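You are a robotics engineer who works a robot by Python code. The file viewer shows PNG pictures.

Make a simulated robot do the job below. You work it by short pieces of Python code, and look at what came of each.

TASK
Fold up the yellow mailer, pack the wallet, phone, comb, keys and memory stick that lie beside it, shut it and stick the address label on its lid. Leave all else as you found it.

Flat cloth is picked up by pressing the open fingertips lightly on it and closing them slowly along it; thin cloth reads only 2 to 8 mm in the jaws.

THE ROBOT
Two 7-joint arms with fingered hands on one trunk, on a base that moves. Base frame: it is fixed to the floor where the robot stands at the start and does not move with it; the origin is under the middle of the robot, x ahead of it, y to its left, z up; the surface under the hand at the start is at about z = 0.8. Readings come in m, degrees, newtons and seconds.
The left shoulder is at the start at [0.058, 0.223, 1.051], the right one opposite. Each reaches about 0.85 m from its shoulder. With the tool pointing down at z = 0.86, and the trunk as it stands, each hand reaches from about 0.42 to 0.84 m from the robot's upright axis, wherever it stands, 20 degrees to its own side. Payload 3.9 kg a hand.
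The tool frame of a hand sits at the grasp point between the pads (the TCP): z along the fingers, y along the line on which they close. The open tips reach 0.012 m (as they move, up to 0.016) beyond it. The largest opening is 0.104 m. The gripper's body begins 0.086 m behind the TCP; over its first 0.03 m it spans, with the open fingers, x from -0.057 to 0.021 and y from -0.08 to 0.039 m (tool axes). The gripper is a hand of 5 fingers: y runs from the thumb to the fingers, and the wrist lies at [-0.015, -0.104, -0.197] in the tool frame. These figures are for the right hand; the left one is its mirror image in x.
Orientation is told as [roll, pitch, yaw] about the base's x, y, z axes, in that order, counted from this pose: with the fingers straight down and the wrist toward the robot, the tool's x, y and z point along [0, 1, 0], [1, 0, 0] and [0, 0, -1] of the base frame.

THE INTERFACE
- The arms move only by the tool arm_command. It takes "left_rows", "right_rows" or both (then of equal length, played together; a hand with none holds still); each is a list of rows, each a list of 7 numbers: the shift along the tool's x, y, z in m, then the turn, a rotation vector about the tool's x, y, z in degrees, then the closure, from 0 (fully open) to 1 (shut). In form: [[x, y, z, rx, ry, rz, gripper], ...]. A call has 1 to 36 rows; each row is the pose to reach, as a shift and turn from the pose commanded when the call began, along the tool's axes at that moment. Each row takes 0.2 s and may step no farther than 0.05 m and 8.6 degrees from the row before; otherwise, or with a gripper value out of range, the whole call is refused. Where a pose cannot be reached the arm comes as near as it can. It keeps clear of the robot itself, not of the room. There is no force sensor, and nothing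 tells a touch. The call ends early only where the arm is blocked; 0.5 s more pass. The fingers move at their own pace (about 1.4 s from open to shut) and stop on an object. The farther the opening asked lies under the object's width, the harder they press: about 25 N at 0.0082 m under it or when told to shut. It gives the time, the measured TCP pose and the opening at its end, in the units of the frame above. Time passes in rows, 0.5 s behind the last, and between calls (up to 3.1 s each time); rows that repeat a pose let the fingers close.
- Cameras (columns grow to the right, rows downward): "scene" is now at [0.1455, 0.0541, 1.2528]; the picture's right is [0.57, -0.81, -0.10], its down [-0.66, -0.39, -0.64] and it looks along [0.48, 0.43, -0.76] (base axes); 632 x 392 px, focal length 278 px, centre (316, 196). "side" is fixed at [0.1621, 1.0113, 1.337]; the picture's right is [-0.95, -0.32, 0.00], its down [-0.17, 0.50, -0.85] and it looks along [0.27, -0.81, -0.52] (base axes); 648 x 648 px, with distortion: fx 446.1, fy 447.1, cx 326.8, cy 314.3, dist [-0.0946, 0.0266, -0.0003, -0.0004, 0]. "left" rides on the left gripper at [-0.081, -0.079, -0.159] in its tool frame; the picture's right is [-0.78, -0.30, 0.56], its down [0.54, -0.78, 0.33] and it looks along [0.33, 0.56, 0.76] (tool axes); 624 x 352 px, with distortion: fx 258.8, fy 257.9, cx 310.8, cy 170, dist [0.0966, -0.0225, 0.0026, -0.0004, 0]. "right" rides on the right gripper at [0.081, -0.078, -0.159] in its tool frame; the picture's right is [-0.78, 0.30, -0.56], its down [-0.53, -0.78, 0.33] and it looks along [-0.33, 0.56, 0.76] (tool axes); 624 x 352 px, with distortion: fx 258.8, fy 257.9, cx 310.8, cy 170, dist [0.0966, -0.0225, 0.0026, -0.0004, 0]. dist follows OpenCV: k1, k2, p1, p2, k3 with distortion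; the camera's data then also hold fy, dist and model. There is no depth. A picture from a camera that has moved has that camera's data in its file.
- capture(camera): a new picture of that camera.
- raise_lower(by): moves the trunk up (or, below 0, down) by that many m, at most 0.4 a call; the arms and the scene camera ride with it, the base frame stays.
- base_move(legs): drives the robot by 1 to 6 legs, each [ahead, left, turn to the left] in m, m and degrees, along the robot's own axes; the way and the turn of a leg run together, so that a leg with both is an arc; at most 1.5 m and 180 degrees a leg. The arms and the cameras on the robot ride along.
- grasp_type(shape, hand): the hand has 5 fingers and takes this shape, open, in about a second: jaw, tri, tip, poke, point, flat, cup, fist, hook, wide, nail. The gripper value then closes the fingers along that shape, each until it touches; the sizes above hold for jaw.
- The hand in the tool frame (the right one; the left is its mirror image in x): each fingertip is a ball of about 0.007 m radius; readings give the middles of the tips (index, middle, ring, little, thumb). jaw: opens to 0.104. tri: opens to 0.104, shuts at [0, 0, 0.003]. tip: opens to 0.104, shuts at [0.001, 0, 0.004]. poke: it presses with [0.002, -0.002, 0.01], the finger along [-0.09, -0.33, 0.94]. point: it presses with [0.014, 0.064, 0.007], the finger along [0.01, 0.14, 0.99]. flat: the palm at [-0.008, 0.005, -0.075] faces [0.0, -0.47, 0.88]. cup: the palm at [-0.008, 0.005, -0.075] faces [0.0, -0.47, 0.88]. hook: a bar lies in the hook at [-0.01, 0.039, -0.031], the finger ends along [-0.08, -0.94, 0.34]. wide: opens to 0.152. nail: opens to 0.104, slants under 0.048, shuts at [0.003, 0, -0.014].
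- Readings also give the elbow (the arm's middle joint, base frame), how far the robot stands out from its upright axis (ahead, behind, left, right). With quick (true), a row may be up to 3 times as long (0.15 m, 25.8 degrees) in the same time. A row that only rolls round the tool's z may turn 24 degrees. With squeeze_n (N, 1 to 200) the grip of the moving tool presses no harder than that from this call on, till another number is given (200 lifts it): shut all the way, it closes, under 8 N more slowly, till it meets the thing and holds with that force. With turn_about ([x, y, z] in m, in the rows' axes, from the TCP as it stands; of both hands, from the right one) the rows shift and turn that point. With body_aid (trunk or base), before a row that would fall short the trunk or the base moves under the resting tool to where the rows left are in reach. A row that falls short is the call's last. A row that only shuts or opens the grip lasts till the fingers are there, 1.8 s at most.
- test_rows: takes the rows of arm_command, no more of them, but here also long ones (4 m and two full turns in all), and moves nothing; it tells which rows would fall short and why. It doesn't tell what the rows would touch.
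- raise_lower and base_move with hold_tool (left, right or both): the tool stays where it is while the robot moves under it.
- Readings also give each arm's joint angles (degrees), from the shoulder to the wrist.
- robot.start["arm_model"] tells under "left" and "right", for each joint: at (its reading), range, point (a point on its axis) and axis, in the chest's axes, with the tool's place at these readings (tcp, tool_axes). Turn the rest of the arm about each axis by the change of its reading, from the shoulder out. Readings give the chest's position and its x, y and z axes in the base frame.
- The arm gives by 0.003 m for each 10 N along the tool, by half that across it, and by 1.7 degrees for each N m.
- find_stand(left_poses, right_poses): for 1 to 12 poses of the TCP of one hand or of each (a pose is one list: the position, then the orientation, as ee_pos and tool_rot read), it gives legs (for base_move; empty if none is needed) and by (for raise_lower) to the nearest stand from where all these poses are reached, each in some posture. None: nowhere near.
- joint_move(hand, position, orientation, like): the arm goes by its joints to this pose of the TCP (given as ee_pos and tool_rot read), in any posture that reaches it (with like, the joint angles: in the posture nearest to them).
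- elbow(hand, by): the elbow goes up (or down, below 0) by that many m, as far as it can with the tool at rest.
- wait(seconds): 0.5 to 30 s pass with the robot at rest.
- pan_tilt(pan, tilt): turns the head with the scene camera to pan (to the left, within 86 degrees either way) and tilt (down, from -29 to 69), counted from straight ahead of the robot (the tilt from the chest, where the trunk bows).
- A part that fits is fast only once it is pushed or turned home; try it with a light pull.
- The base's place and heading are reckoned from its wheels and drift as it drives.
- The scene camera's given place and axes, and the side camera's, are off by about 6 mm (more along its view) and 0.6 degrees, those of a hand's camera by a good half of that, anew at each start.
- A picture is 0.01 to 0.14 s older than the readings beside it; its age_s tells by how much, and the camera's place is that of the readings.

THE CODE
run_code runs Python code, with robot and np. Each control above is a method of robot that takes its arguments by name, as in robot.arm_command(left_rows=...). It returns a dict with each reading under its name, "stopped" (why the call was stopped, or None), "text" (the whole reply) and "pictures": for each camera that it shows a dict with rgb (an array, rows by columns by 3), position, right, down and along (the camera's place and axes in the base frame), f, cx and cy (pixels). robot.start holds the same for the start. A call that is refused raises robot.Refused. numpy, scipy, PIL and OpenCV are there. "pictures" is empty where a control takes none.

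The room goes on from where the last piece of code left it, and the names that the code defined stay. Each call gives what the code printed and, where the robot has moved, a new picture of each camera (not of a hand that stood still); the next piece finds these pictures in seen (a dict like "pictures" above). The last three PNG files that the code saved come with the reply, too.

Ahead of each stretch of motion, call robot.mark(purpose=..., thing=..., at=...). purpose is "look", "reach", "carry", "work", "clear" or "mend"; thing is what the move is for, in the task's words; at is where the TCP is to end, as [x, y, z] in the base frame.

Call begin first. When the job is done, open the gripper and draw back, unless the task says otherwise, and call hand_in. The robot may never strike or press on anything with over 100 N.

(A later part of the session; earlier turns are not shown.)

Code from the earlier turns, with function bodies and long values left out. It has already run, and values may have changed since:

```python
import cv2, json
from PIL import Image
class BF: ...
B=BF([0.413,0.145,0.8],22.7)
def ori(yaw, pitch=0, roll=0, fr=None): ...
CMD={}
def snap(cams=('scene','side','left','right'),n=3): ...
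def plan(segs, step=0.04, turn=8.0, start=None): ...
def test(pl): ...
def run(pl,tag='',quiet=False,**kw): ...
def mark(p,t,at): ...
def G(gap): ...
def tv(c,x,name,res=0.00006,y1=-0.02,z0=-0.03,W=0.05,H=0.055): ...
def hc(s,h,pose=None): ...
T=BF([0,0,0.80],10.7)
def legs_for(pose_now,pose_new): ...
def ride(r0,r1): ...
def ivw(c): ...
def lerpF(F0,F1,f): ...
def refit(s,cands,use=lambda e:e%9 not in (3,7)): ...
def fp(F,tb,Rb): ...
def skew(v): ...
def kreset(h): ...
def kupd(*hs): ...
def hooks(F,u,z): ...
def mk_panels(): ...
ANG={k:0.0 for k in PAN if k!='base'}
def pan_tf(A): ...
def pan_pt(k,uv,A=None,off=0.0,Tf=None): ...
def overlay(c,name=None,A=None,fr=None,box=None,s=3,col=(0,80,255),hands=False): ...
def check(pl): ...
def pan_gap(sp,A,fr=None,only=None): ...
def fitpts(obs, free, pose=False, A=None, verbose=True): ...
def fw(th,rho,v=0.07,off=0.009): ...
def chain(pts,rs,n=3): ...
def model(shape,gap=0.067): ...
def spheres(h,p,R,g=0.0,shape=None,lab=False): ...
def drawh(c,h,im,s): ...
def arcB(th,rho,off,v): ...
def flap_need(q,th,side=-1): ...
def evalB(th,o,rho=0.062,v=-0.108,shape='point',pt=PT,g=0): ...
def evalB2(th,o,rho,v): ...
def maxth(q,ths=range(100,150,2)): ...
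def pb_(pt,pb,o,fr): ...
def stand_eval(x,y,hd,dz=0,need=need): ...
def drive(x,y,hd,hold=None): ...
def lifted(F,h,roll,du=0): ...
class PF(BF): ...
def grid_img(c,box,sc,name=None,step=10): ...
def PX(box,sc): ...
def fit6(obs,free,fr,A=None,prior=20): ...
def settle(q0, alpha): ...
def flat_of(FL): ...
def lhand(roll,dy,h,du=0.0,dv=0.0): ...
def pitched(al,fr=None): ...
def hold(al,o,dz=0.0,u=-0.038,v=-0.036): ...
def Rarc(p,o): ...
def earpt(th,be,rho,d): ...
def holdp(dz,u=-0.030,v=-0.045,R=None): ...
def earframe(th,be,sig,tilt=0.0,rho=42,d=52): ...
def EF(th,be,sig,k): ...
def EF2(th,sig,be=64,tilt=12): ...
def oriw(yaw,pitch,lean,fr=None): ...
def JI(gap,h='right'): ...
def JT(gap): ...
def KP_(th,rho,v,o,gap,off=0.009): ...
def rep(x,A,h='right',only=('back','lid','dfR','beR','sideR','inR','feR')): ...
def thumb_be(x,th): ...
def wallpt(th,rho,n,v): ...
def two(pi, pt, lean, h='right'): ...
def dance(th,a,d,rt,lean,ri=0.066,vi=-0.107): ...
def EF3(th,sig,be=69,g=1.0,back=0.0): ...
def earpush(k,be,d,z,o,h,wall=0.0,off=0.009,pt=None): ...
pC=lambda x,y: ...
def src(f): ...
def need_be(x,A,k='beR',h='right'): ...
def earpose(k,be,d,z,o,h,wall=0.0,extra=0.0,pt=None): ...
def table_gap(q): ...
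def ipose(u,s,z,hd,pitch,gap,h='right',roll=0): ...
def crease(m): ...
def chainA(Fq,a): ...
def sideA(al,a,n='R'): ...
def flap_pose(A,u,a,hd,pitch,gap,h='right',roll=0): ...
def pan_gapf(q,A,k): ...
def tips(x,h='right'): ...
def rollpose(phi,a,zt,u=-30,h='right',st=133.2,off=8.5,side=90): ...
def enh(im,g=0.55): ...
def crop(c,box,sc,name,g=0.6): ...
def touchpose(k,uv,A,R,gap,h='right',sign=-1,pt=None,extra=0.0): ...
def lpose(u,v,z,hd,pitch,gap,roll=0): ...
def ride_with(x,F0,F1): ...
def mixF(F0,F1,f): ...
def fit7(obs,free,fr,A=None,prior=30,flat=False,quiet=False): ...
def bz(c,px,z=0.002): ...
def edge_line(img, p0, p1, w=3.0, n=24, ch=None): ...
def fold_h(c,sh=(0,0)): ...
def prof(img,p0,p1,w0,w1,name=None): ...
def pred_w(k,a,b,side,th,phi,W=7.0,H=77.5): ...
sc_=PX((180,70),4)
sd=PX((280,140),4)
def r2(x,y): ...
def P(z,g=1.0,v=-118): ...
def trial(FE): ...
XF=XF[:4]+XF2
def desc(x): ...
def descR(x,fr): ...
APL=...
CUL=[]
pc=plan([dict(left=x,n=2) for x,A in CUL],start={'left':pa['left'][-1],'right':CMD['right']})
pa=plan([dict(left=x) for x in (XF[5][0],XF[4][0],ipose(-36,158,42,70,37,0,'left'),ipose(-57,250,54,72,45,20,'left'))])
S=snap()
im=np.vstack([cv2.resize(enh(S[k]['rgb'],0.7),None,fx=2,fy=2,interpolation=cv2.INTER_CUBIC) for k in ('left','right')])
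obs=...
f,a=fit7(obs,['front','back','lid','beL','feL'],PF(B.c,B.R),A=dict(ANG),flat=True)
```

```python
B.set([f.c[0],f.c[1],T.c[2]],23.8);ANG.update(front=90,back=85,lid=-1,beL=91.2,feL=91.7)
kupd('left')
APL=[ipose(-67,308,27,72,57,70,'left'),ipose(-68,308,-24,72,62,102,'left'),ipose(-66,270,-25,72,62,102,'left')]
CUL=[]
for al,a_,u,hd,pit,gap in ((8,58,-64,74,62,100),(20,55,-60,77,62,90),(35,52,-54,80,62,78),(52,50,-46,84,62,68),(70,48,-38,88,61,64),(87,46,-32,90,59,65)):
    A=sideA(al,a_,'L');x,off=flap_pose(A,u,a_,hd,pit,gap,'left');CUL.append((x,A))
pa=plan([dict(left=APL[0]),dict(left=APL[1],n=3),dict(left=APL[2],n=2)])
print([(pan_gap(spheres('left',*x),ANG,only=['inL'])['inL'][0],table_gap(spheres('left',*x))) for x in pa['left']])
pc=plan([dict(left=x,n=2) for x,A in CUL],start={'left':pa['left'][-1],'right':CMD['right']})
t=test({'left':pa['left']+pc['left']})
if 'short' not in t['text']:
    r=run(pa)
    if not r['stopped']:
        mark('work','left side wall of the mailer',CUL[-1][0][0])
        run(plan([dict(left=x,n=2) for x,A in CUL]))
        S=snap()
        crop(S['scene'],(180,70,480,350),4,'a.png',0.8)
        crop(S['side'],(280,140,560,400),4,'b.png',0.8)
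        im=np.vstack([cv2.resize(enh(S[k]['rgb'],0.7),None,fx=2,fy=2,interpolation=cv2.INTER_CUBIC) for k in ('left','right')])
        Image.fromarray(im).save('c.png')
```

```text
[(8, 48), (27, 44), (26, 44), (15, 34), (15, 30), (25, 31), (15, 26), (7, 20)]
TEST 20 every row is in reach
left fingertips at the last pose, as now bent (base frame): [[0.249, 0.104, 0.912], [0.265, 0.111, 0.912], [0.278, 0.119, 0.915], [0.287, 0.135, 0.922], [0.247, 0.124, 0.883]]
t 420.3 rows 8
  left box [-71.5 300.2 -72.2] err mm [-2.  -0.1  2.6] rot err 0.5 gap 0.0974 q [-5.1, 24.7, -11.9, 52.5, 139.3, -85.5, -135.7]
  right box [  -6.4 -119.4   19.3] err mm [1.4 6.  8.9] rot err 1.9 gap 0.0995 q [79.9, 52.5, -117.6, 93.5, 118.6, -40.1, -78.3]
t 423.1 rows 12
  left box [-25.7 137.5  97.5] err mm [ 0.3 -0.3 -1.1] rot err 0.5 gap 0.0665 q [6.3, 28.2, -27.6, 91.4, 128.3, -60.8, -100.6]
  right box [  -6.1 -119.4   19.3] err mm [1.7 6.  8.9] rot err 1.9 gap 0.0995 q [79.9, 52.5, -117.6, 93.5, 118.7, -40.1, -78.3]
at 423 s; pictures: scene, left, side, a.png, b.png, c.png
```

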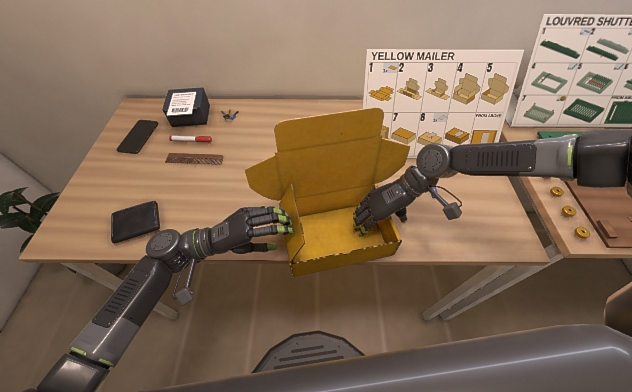

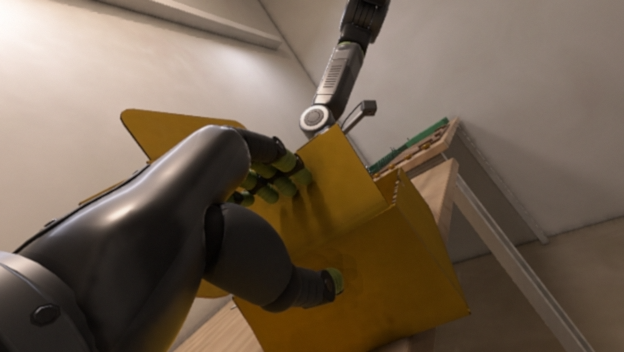

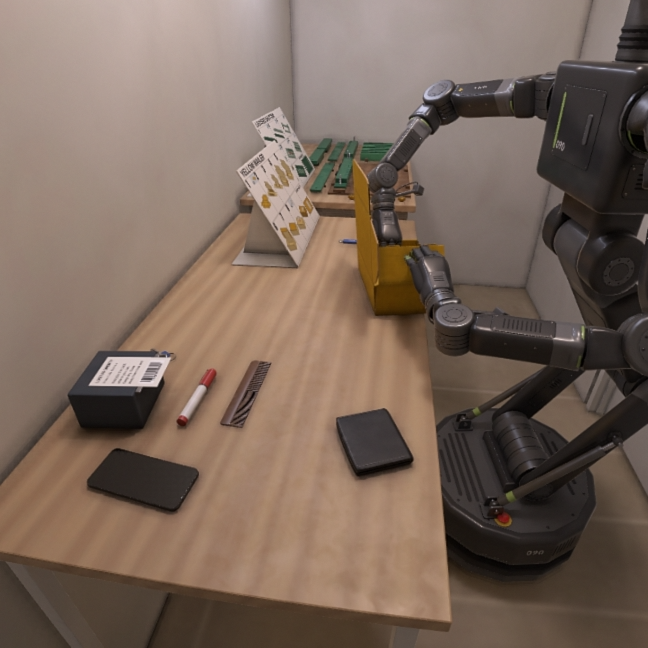

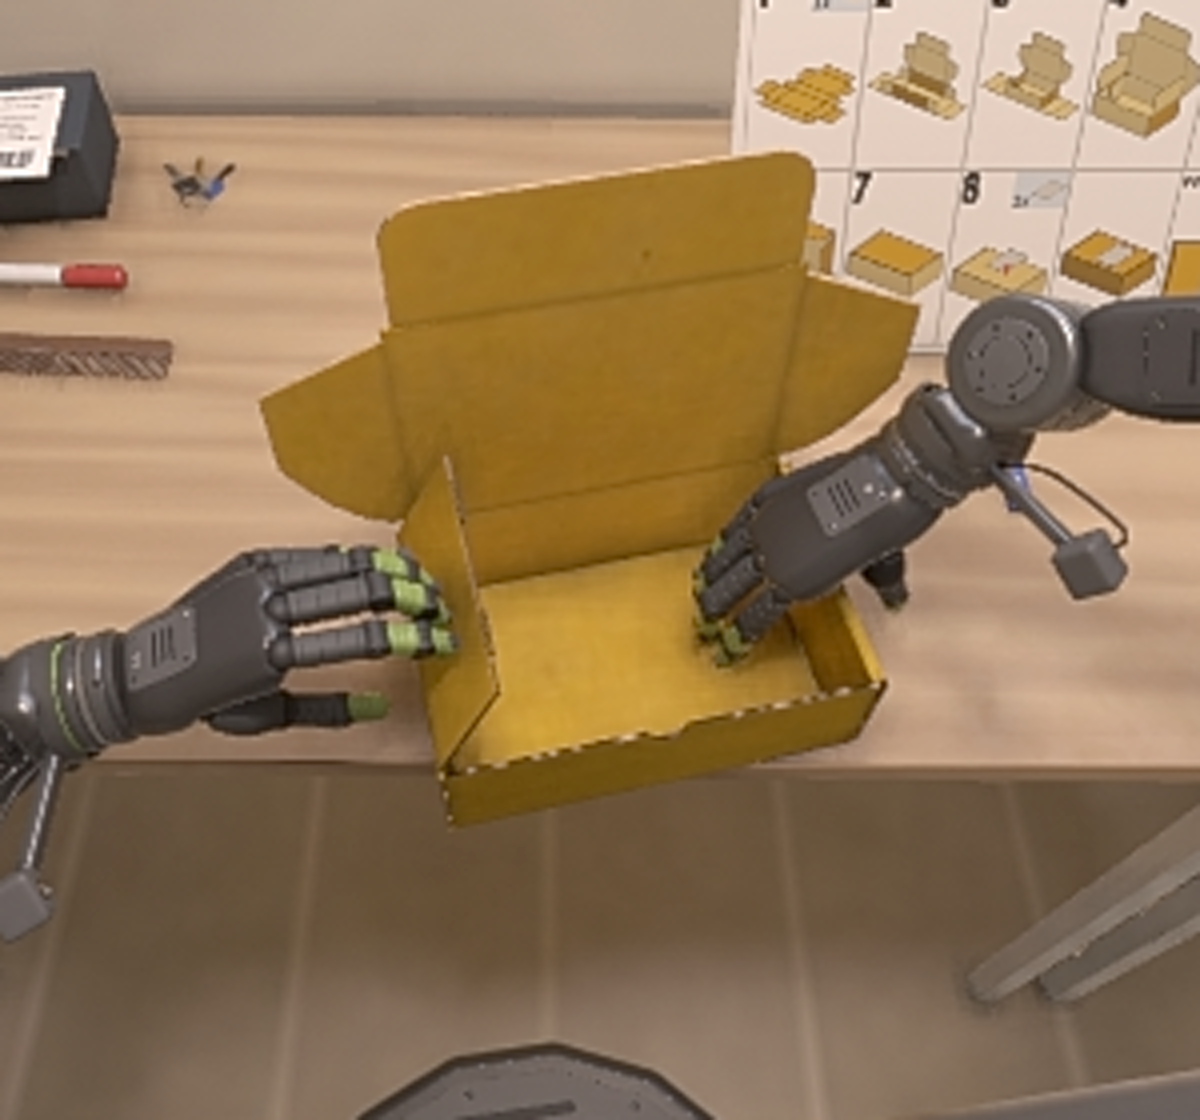

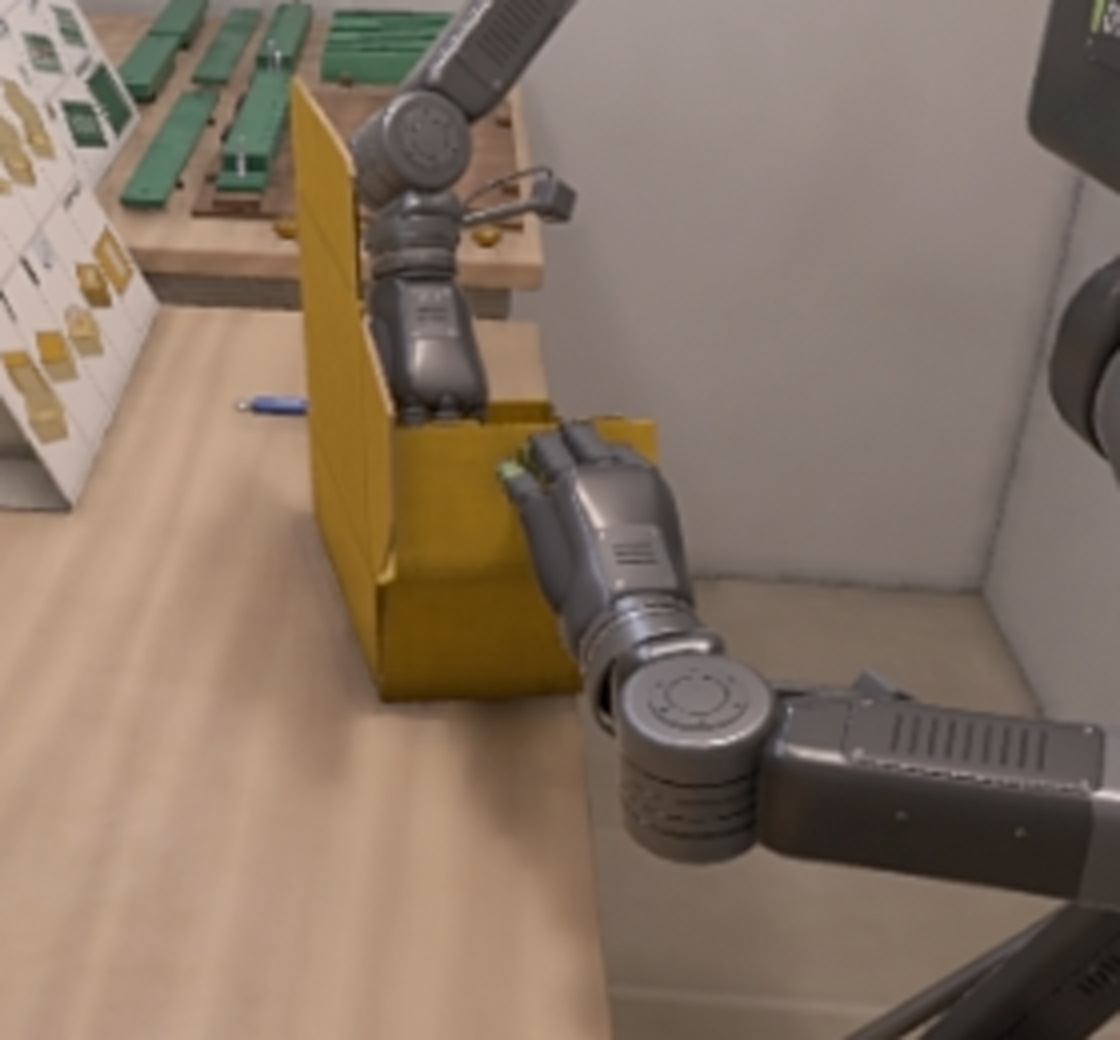

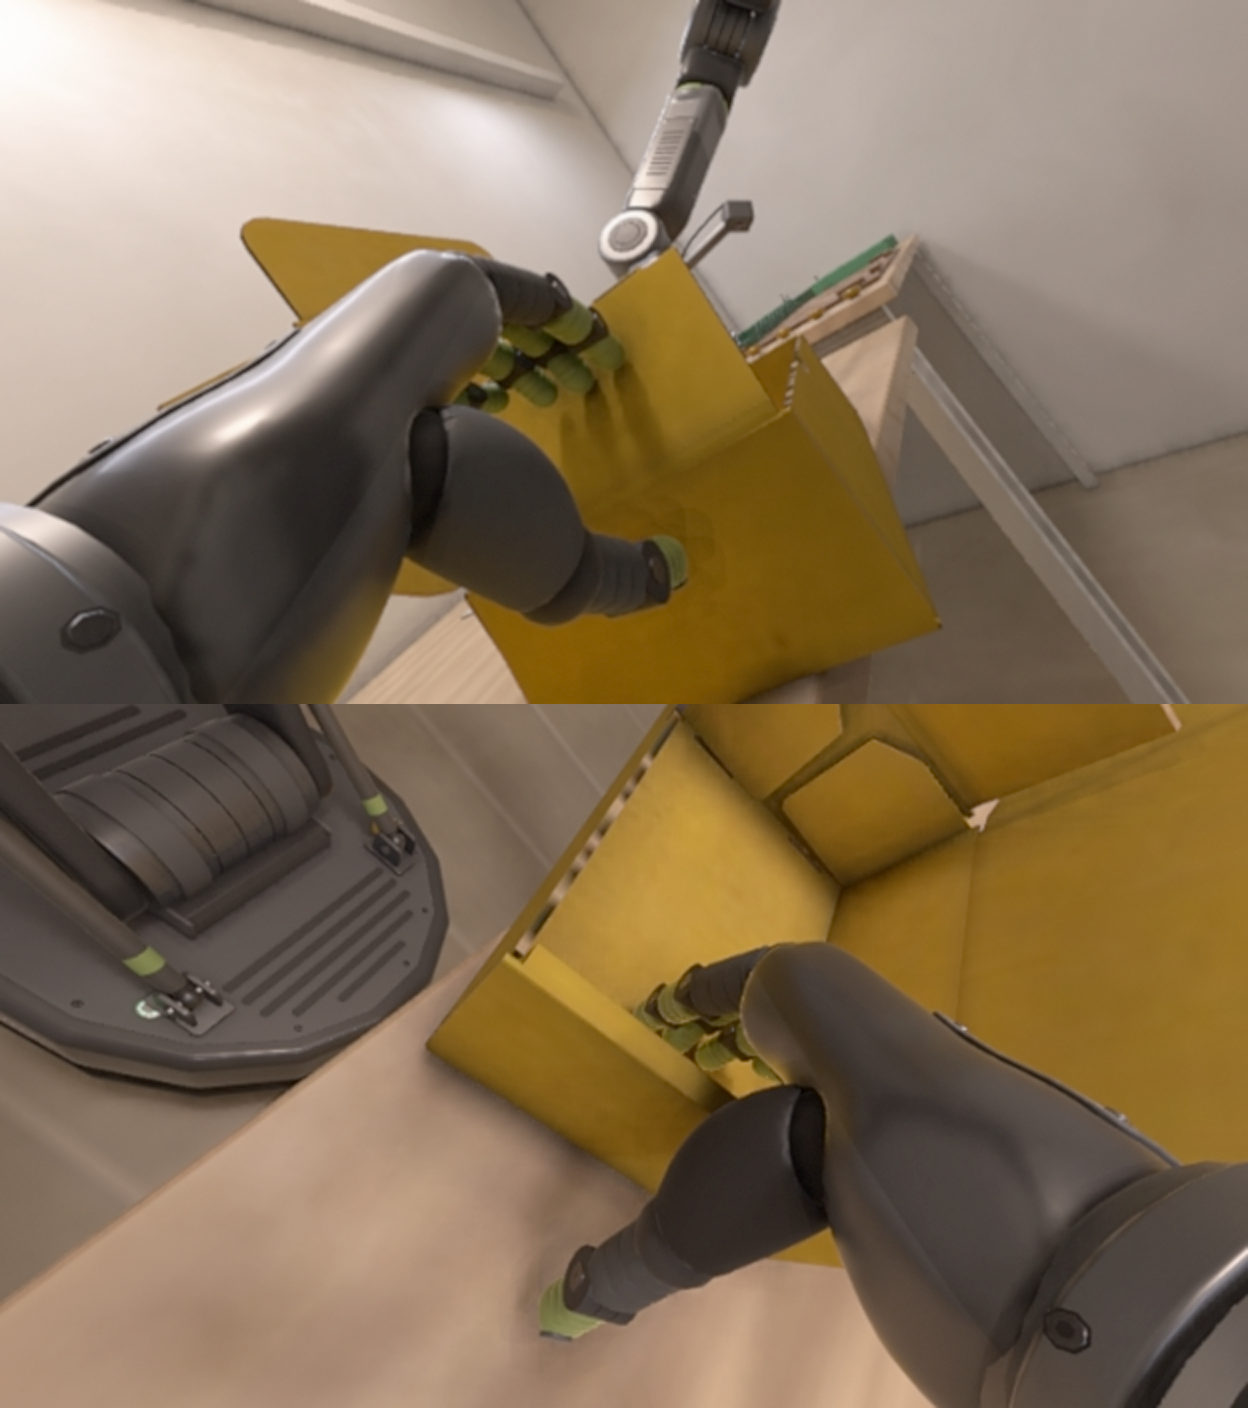

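```python
def rollpose2(phi,a,zt,lean,u=-30,st=133.4,off=8.5,side=89.5):
    A=dict(ANG,sideL=side,stripL=phi/2,inL=phi/2)
    pi=pan_pt('inL',(u,209+a),A,off=-off);pt_=np.array([u+6,st,zt])/1000
    return two(pi,pt_,lean,'left'),A
ROL=[]
for phi,a_,zt,ln in ((55,45,52,0),(76,44,54,0),(98,43,55,0),(122,42,54,4),(148,42,49,10)):
    x,A=rollpose2(phi,a_,zt,-ln,u=-29)
    if ln and (B.R.T@x[1])[0,2]>0: x,A=rollpose2(phi,a_,zt,ln,u=-29)
    ROL.append((x,A));print(phi,tips(x,'left'),desc(x),np.round((B.R.T@x[1])[:,2],2),rep(x,A,'left',('back','lid','dfL','sideL','stripL','inL','front')))
PL=lambda z,g=1.0,v=119.5,u=-20:(B.w(np.array([u,v,z])/1000),ori(-90,3,-20),g)
print(desc(PL(30)),np.round((B.R.T@PL(30)[1])[:,2],2),rep(PL(24,G(0.01)),dict(ANG,sideL=90,stripL=75,inL=105),'left',('back','lid','dfL','sideL','stripL','inL','front')))
pl=plan([dict(left=x,n=2) for x,A in ROL]+[dict(left=PL(34,G(0.012)),n=3),dict(left=PL(9),n=3)])
t=test(pl)
```

```text
55 (array([-29.,  90., 118.]), array([-23., 133.,  52.])) hd -96 pitch 57 roll -4 gap 64 [-0.12 -0.83 -0.54] low 44 thumb | front 48th back 71fi lid 57fi dfL 50fi sideL 0th stripL 19th inL -3fi
76 (array([-29.,  80., 104.]), array([-23., 133.,  54.])) hd -93 pitch 44 roll -3 gap 58 [-0.08 -0.69 -0.72] low 45 thumb | front 48th back 65fi lid 56fi dfL 53fi sideL 0th stripL 17th inL -2fi
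98 (array([-29.,  76.,  86.]), array([-23., 133.,  55.])) hd -91 pitch 29 roll -3 gap 50 [-0.05 -0.49 -0.87] low 47 thumb | front 42in back 60fi lid 56fi dfL 55fi sideL 0th stripL 14th inL -1fi
122 (array([-29.,  79.,  68.]), array([-23., 133.,  54.])) hd -91 pitch 15 roll -5 gap 41 [-0.1  -0.25 -0.96] low 46 thumb | front 42in back 56fi lid 51fi dfL 52fi sideL 0th stripL 11th inL -2fi
148 (array([-29.,  89.,  50.]), array([-23., 133.,  49.])) hd -90 pitch 1 roll -10 gap 30 [-0.18 -0.03 -0.98] low 39 fing | front 42in back 48fi lid 42fi dfL 41wr sideL 0th stripL 7th inL -2fi
hd -91 pitch 3 roll -20 gap 0 [-0.34 -0.05 -0.94] low 8 fing | front 44in back 25fi lid 25fi dfL 13wr sideL -1th stripL -3pa inL -3pa
TEST 16 every row is in reach
left fingertips at the last pose, as now bent (base frame): [[0.273, 0.064, 0.81], [0.287, 0.071, 0.805], [0.302, 0.077, 0.803], [0.321, 0.084, 0.809], [0.245, 0.139, 0.805]]
at 423 s; pictures: scene, side
```

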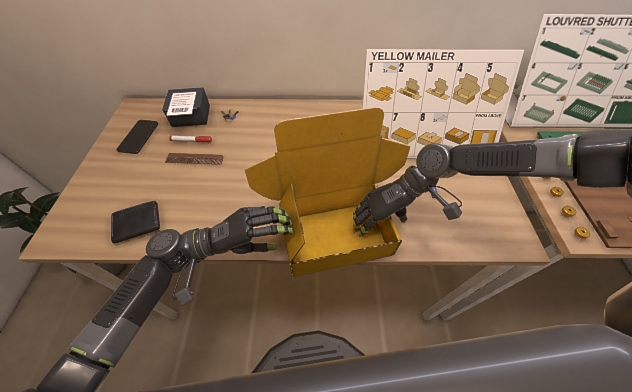

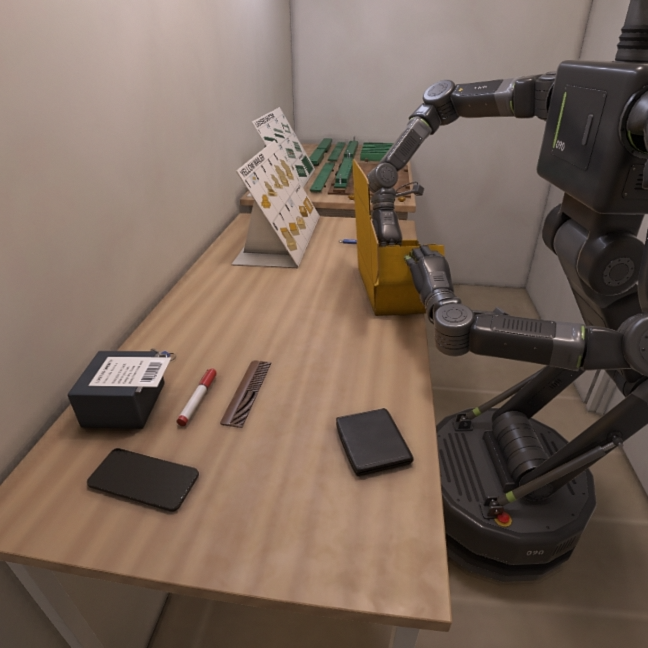

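```python
kupd('left')
mark('work','left inner flap of the mailer',ROL[-1][0][0])
run(plan([dict(left=x,n=2) for x,A in ROL]))
S=snap()
crop(S['scene'],(180,70,480,350),4,'a.png',0.8)
im=np.vstack([cv2.resize(enh(S[k]['rgb'],0.7),None,fx=2,fy=2,interpolation=cv2.INTER_CUBIC) for k in ('left','right')])
Image.fromarray(im).save('c.png')
```

```text
t 425.6 rows 10
  left box [-20.7 110.   53.8] err mm [ 1.9 -0.6  2.2] rot err 0.7 gap 0.0390 q [41.8, 28.7, -63.5, 98.6, 75.5, -64.3, -28.1]
  right box [  -6.2 -120.    18.9] err mm [1.5 5.4 8.5] rot err 2.0 gap 0.1002 q [79.9, 52.5, -117.5, 93.5, 118.8, -40.2, -78.5]
at 426 s; pictures: scene, left, side, a.png, c.png
```

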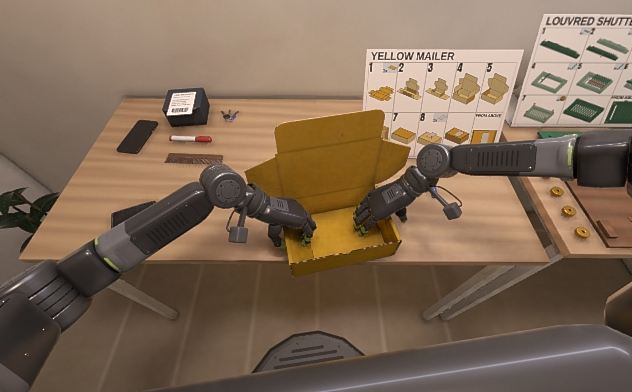

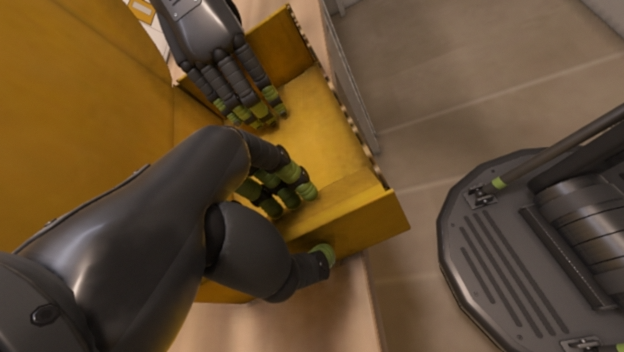

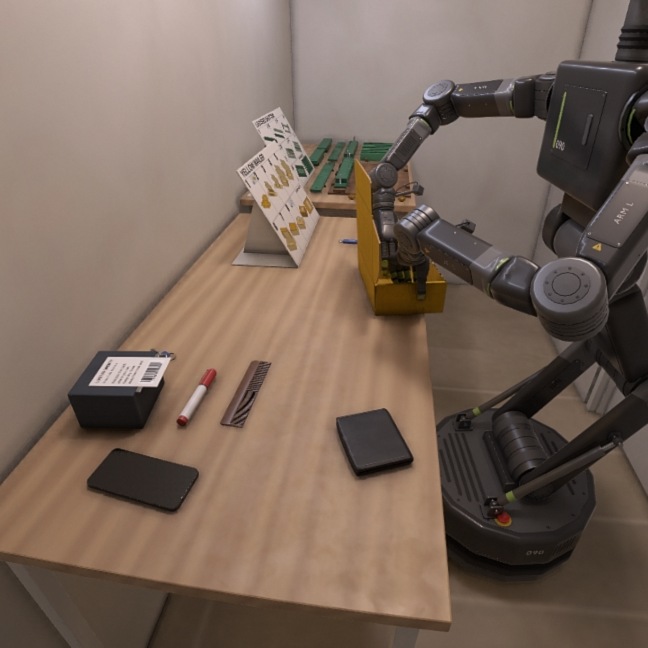

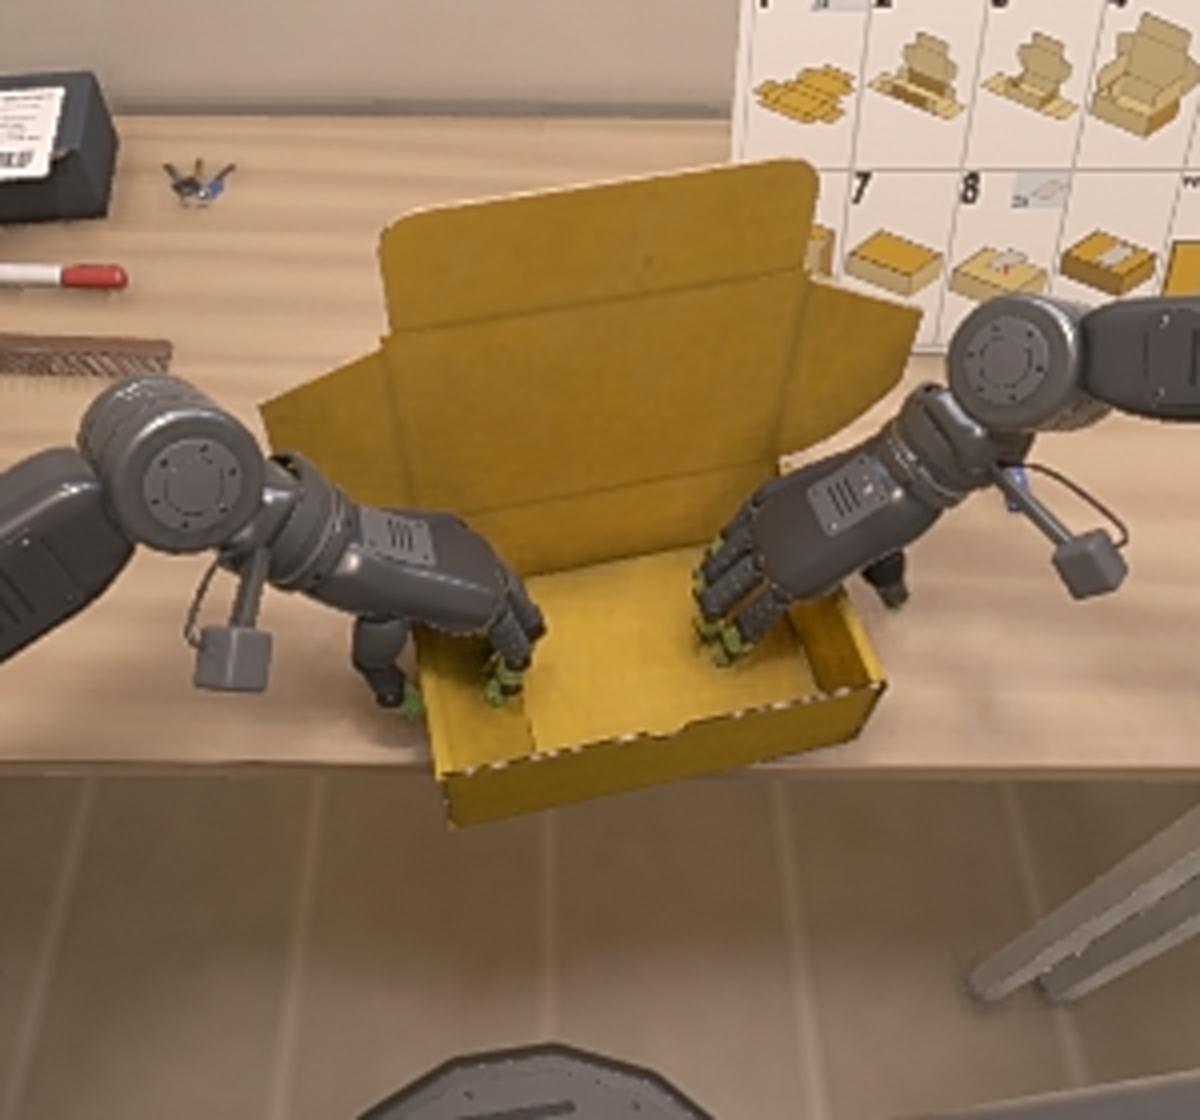

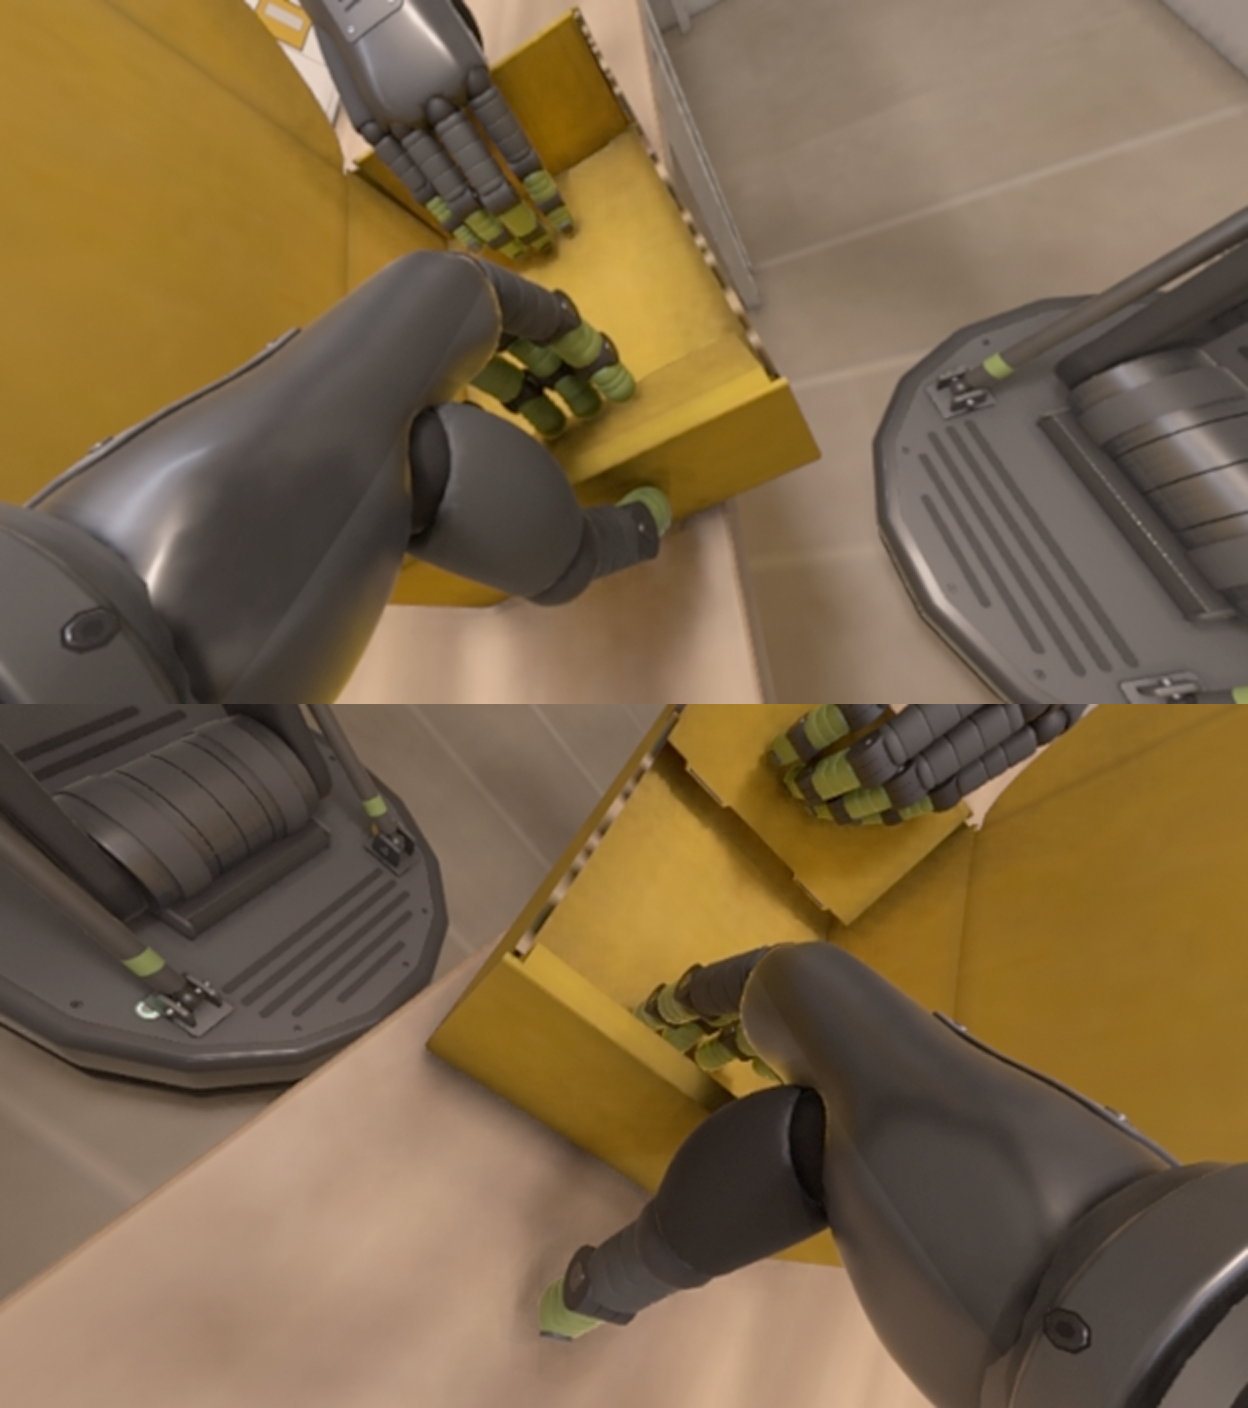

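```python
pl=plan([dict(left=(B.w(np.array([-21,115,43])/1000),ori(-90,2,-15),G(0.016)),n=2),dict(left=PL(35),n=3),dict(left=PL(32),n=3),dict(left=PL(10),n=6),dict(left=PL(10),n=1)])
t=test(pl)
if 'short' not in t['text']:
    mark('work','left inner flap of the mailer',PL(19)[0])
    run(pl,squeeze_n=9)
    S=snap(n=4)
    crop(S['right'],(310,0,510,110),6,'a.png',0.6)
    crop(S['left'],(250,110,450,260),6,'b.png',0.7)
    crop(S['scene'],(180,70,480,350),4,'c.png',0.8)
```

```text
TEST 15 every row is in reach
left fingertips at the last pose, as now bent (base frame): [[0.266, 0.079, 0.811], [0.282, 0.082, 0.805], [0.296, 0.09, 0.804], [0.312, 0.101, 0.809], [0.251, 0.124, 0.808]]
t 428.9 rows 15
  left box [-16.7 113.4  21.4] err mm [ 3.3 -6.1 11.4] rot err 1.0 gap 0.0270 q [40.0, 25.5, -61.5, 85.3, 86.7, -66.4, -39.7]
  right box [  -6.6 -120.    18.6] err mm [1.2 5.3 8.2] rot err 2.0 gap 0.0998 q [79.9, 52.4, -117.6, 93.5, 118.6, -40.0, -78.2]
at 429 s; pictures: scene, left, side, a.png, b.png, c.png
```

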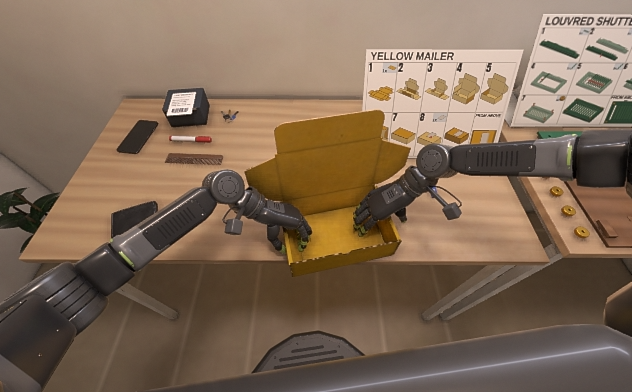

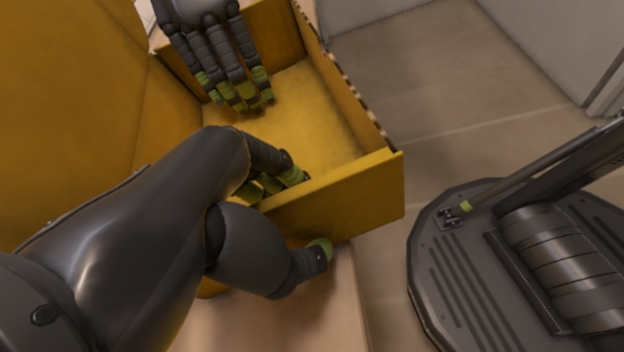

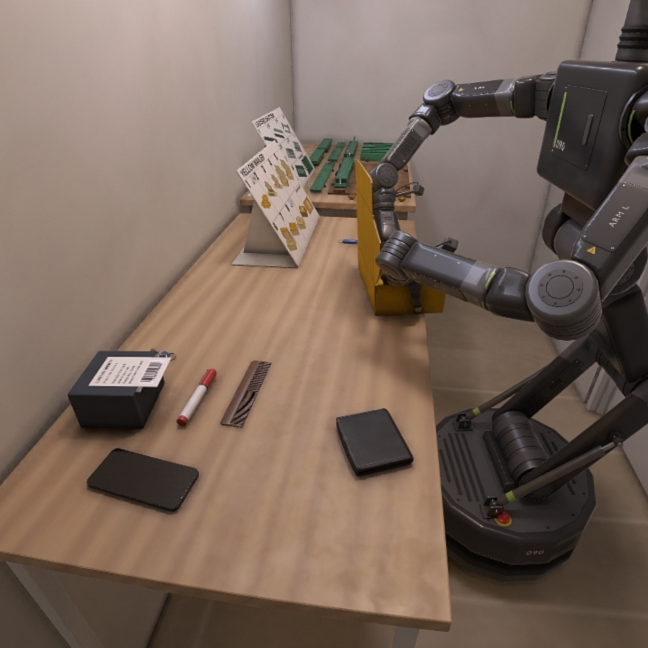

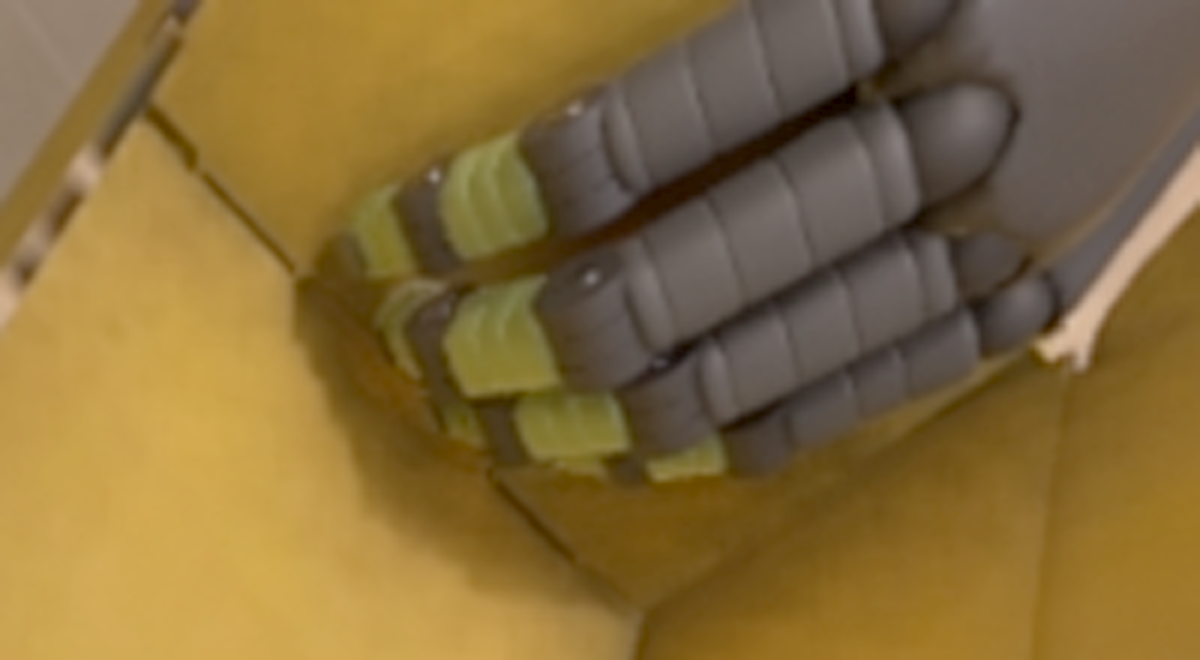

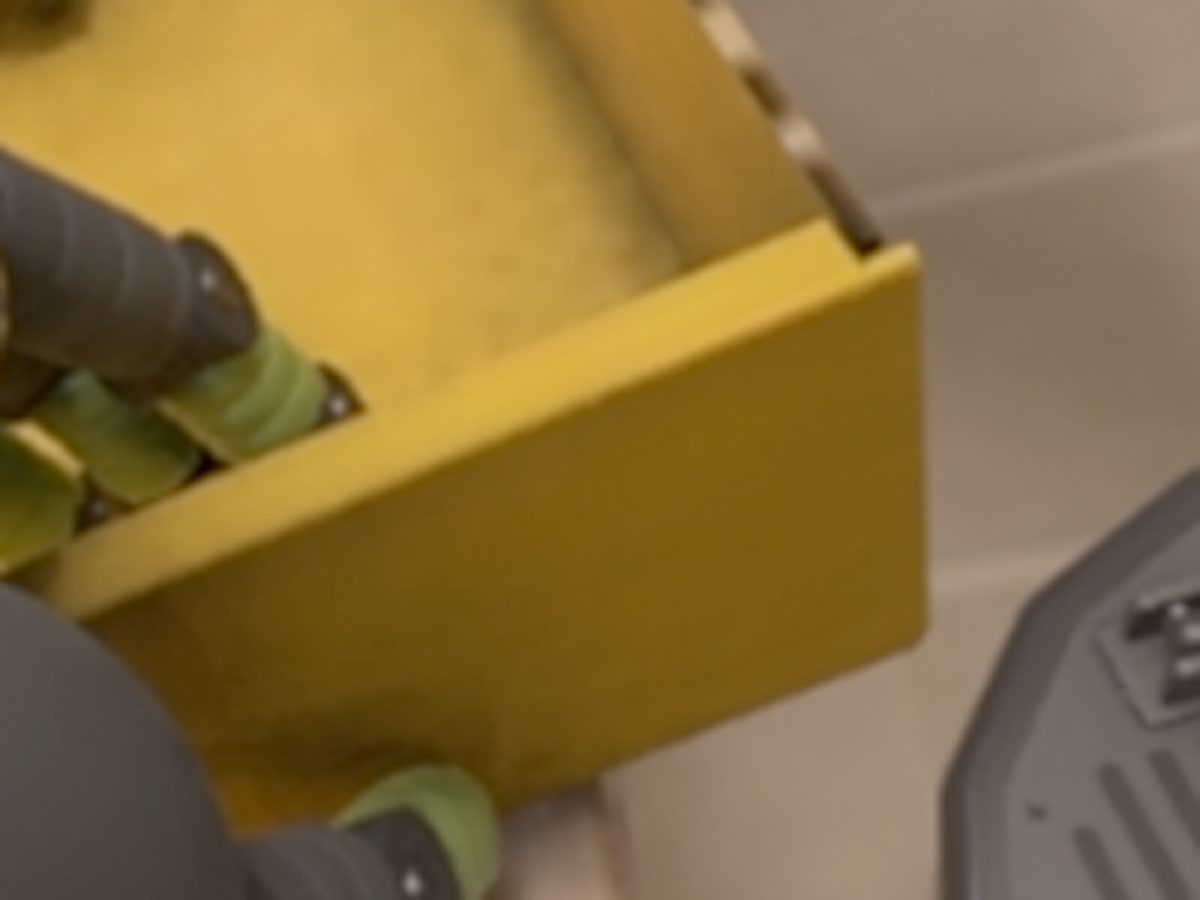

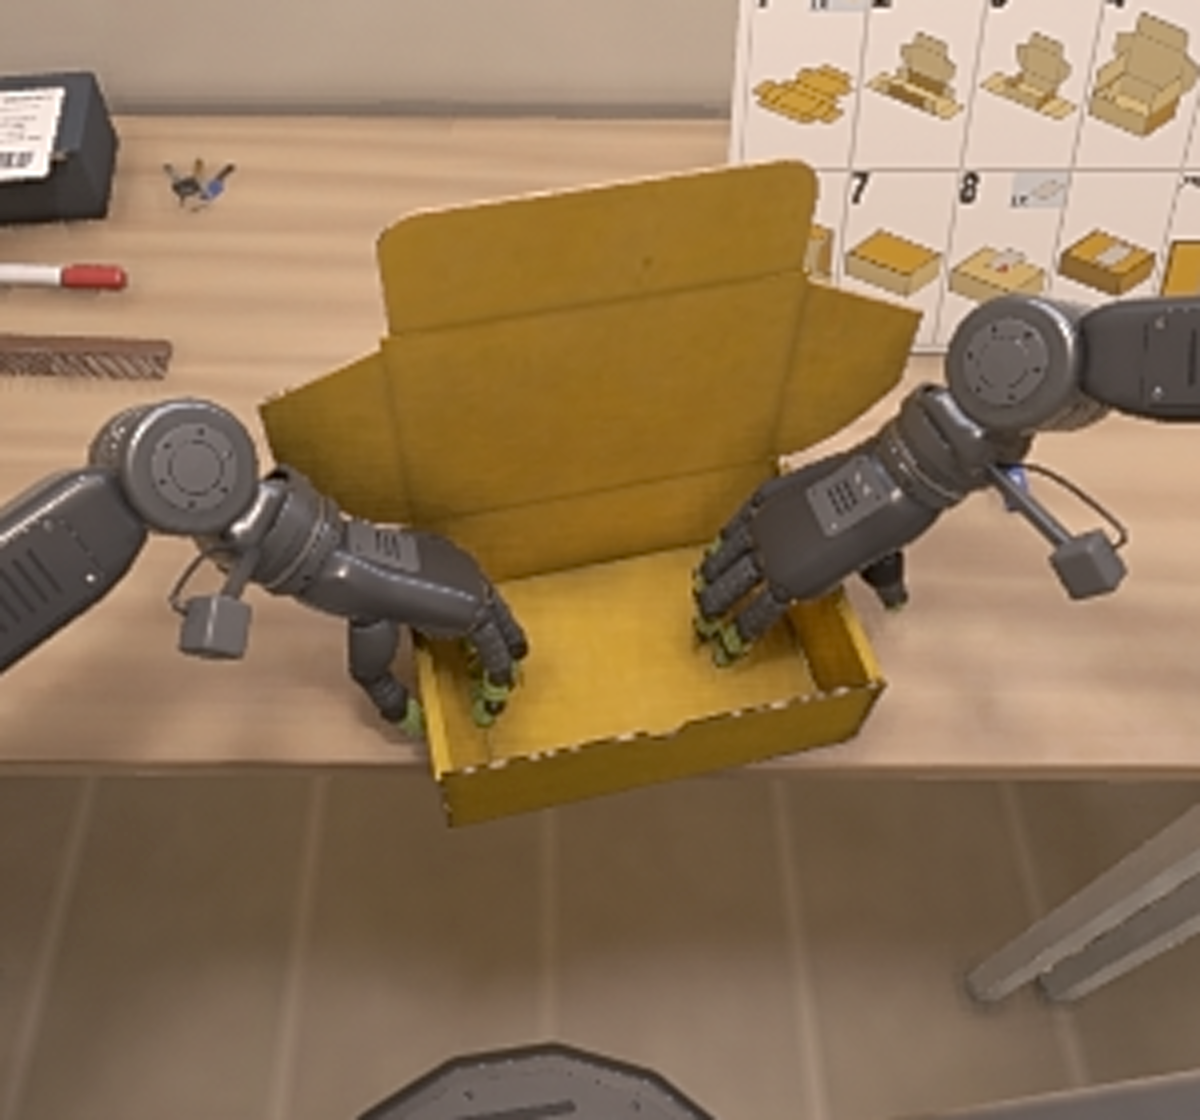

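```python
pl=plan([dict(left=PL(29),n=3),dict(left=PL(29),n=4)])
mark('mend','left inner flap of the mailer',PL(29)[0])
run(pl,squeeze_n=20)
S=snap(n=4)
crop(S['right'],(310,0,510,110),6,'a.png',0.6)
crop(S['left'],(250,110,450,260),6,'b.png',0.7)
crop(S['scene'],(250,170,350,290),9,'c.png',0.8)
```

```text
t 430.8 rows 7
  left box [-19.2 120.3  27.4] err mm [ 0.8  0.8 -1.6] rot err 0.5 gap 0.0190 q [40.4, 26.3, -61.5, 87.2, 86.1, -67.4, -37.2]
  right box [  -5.9 -118.3   20. ] err mm [1.9 7.1 9.6] rot err 2.3 gap 0.0992 q [79.9, 52.6, -117.4, 93.6, 119.0, -40.3, -78.7]
at 431 s; pictures: scene, left, side, a.png, b.png, c.png
```

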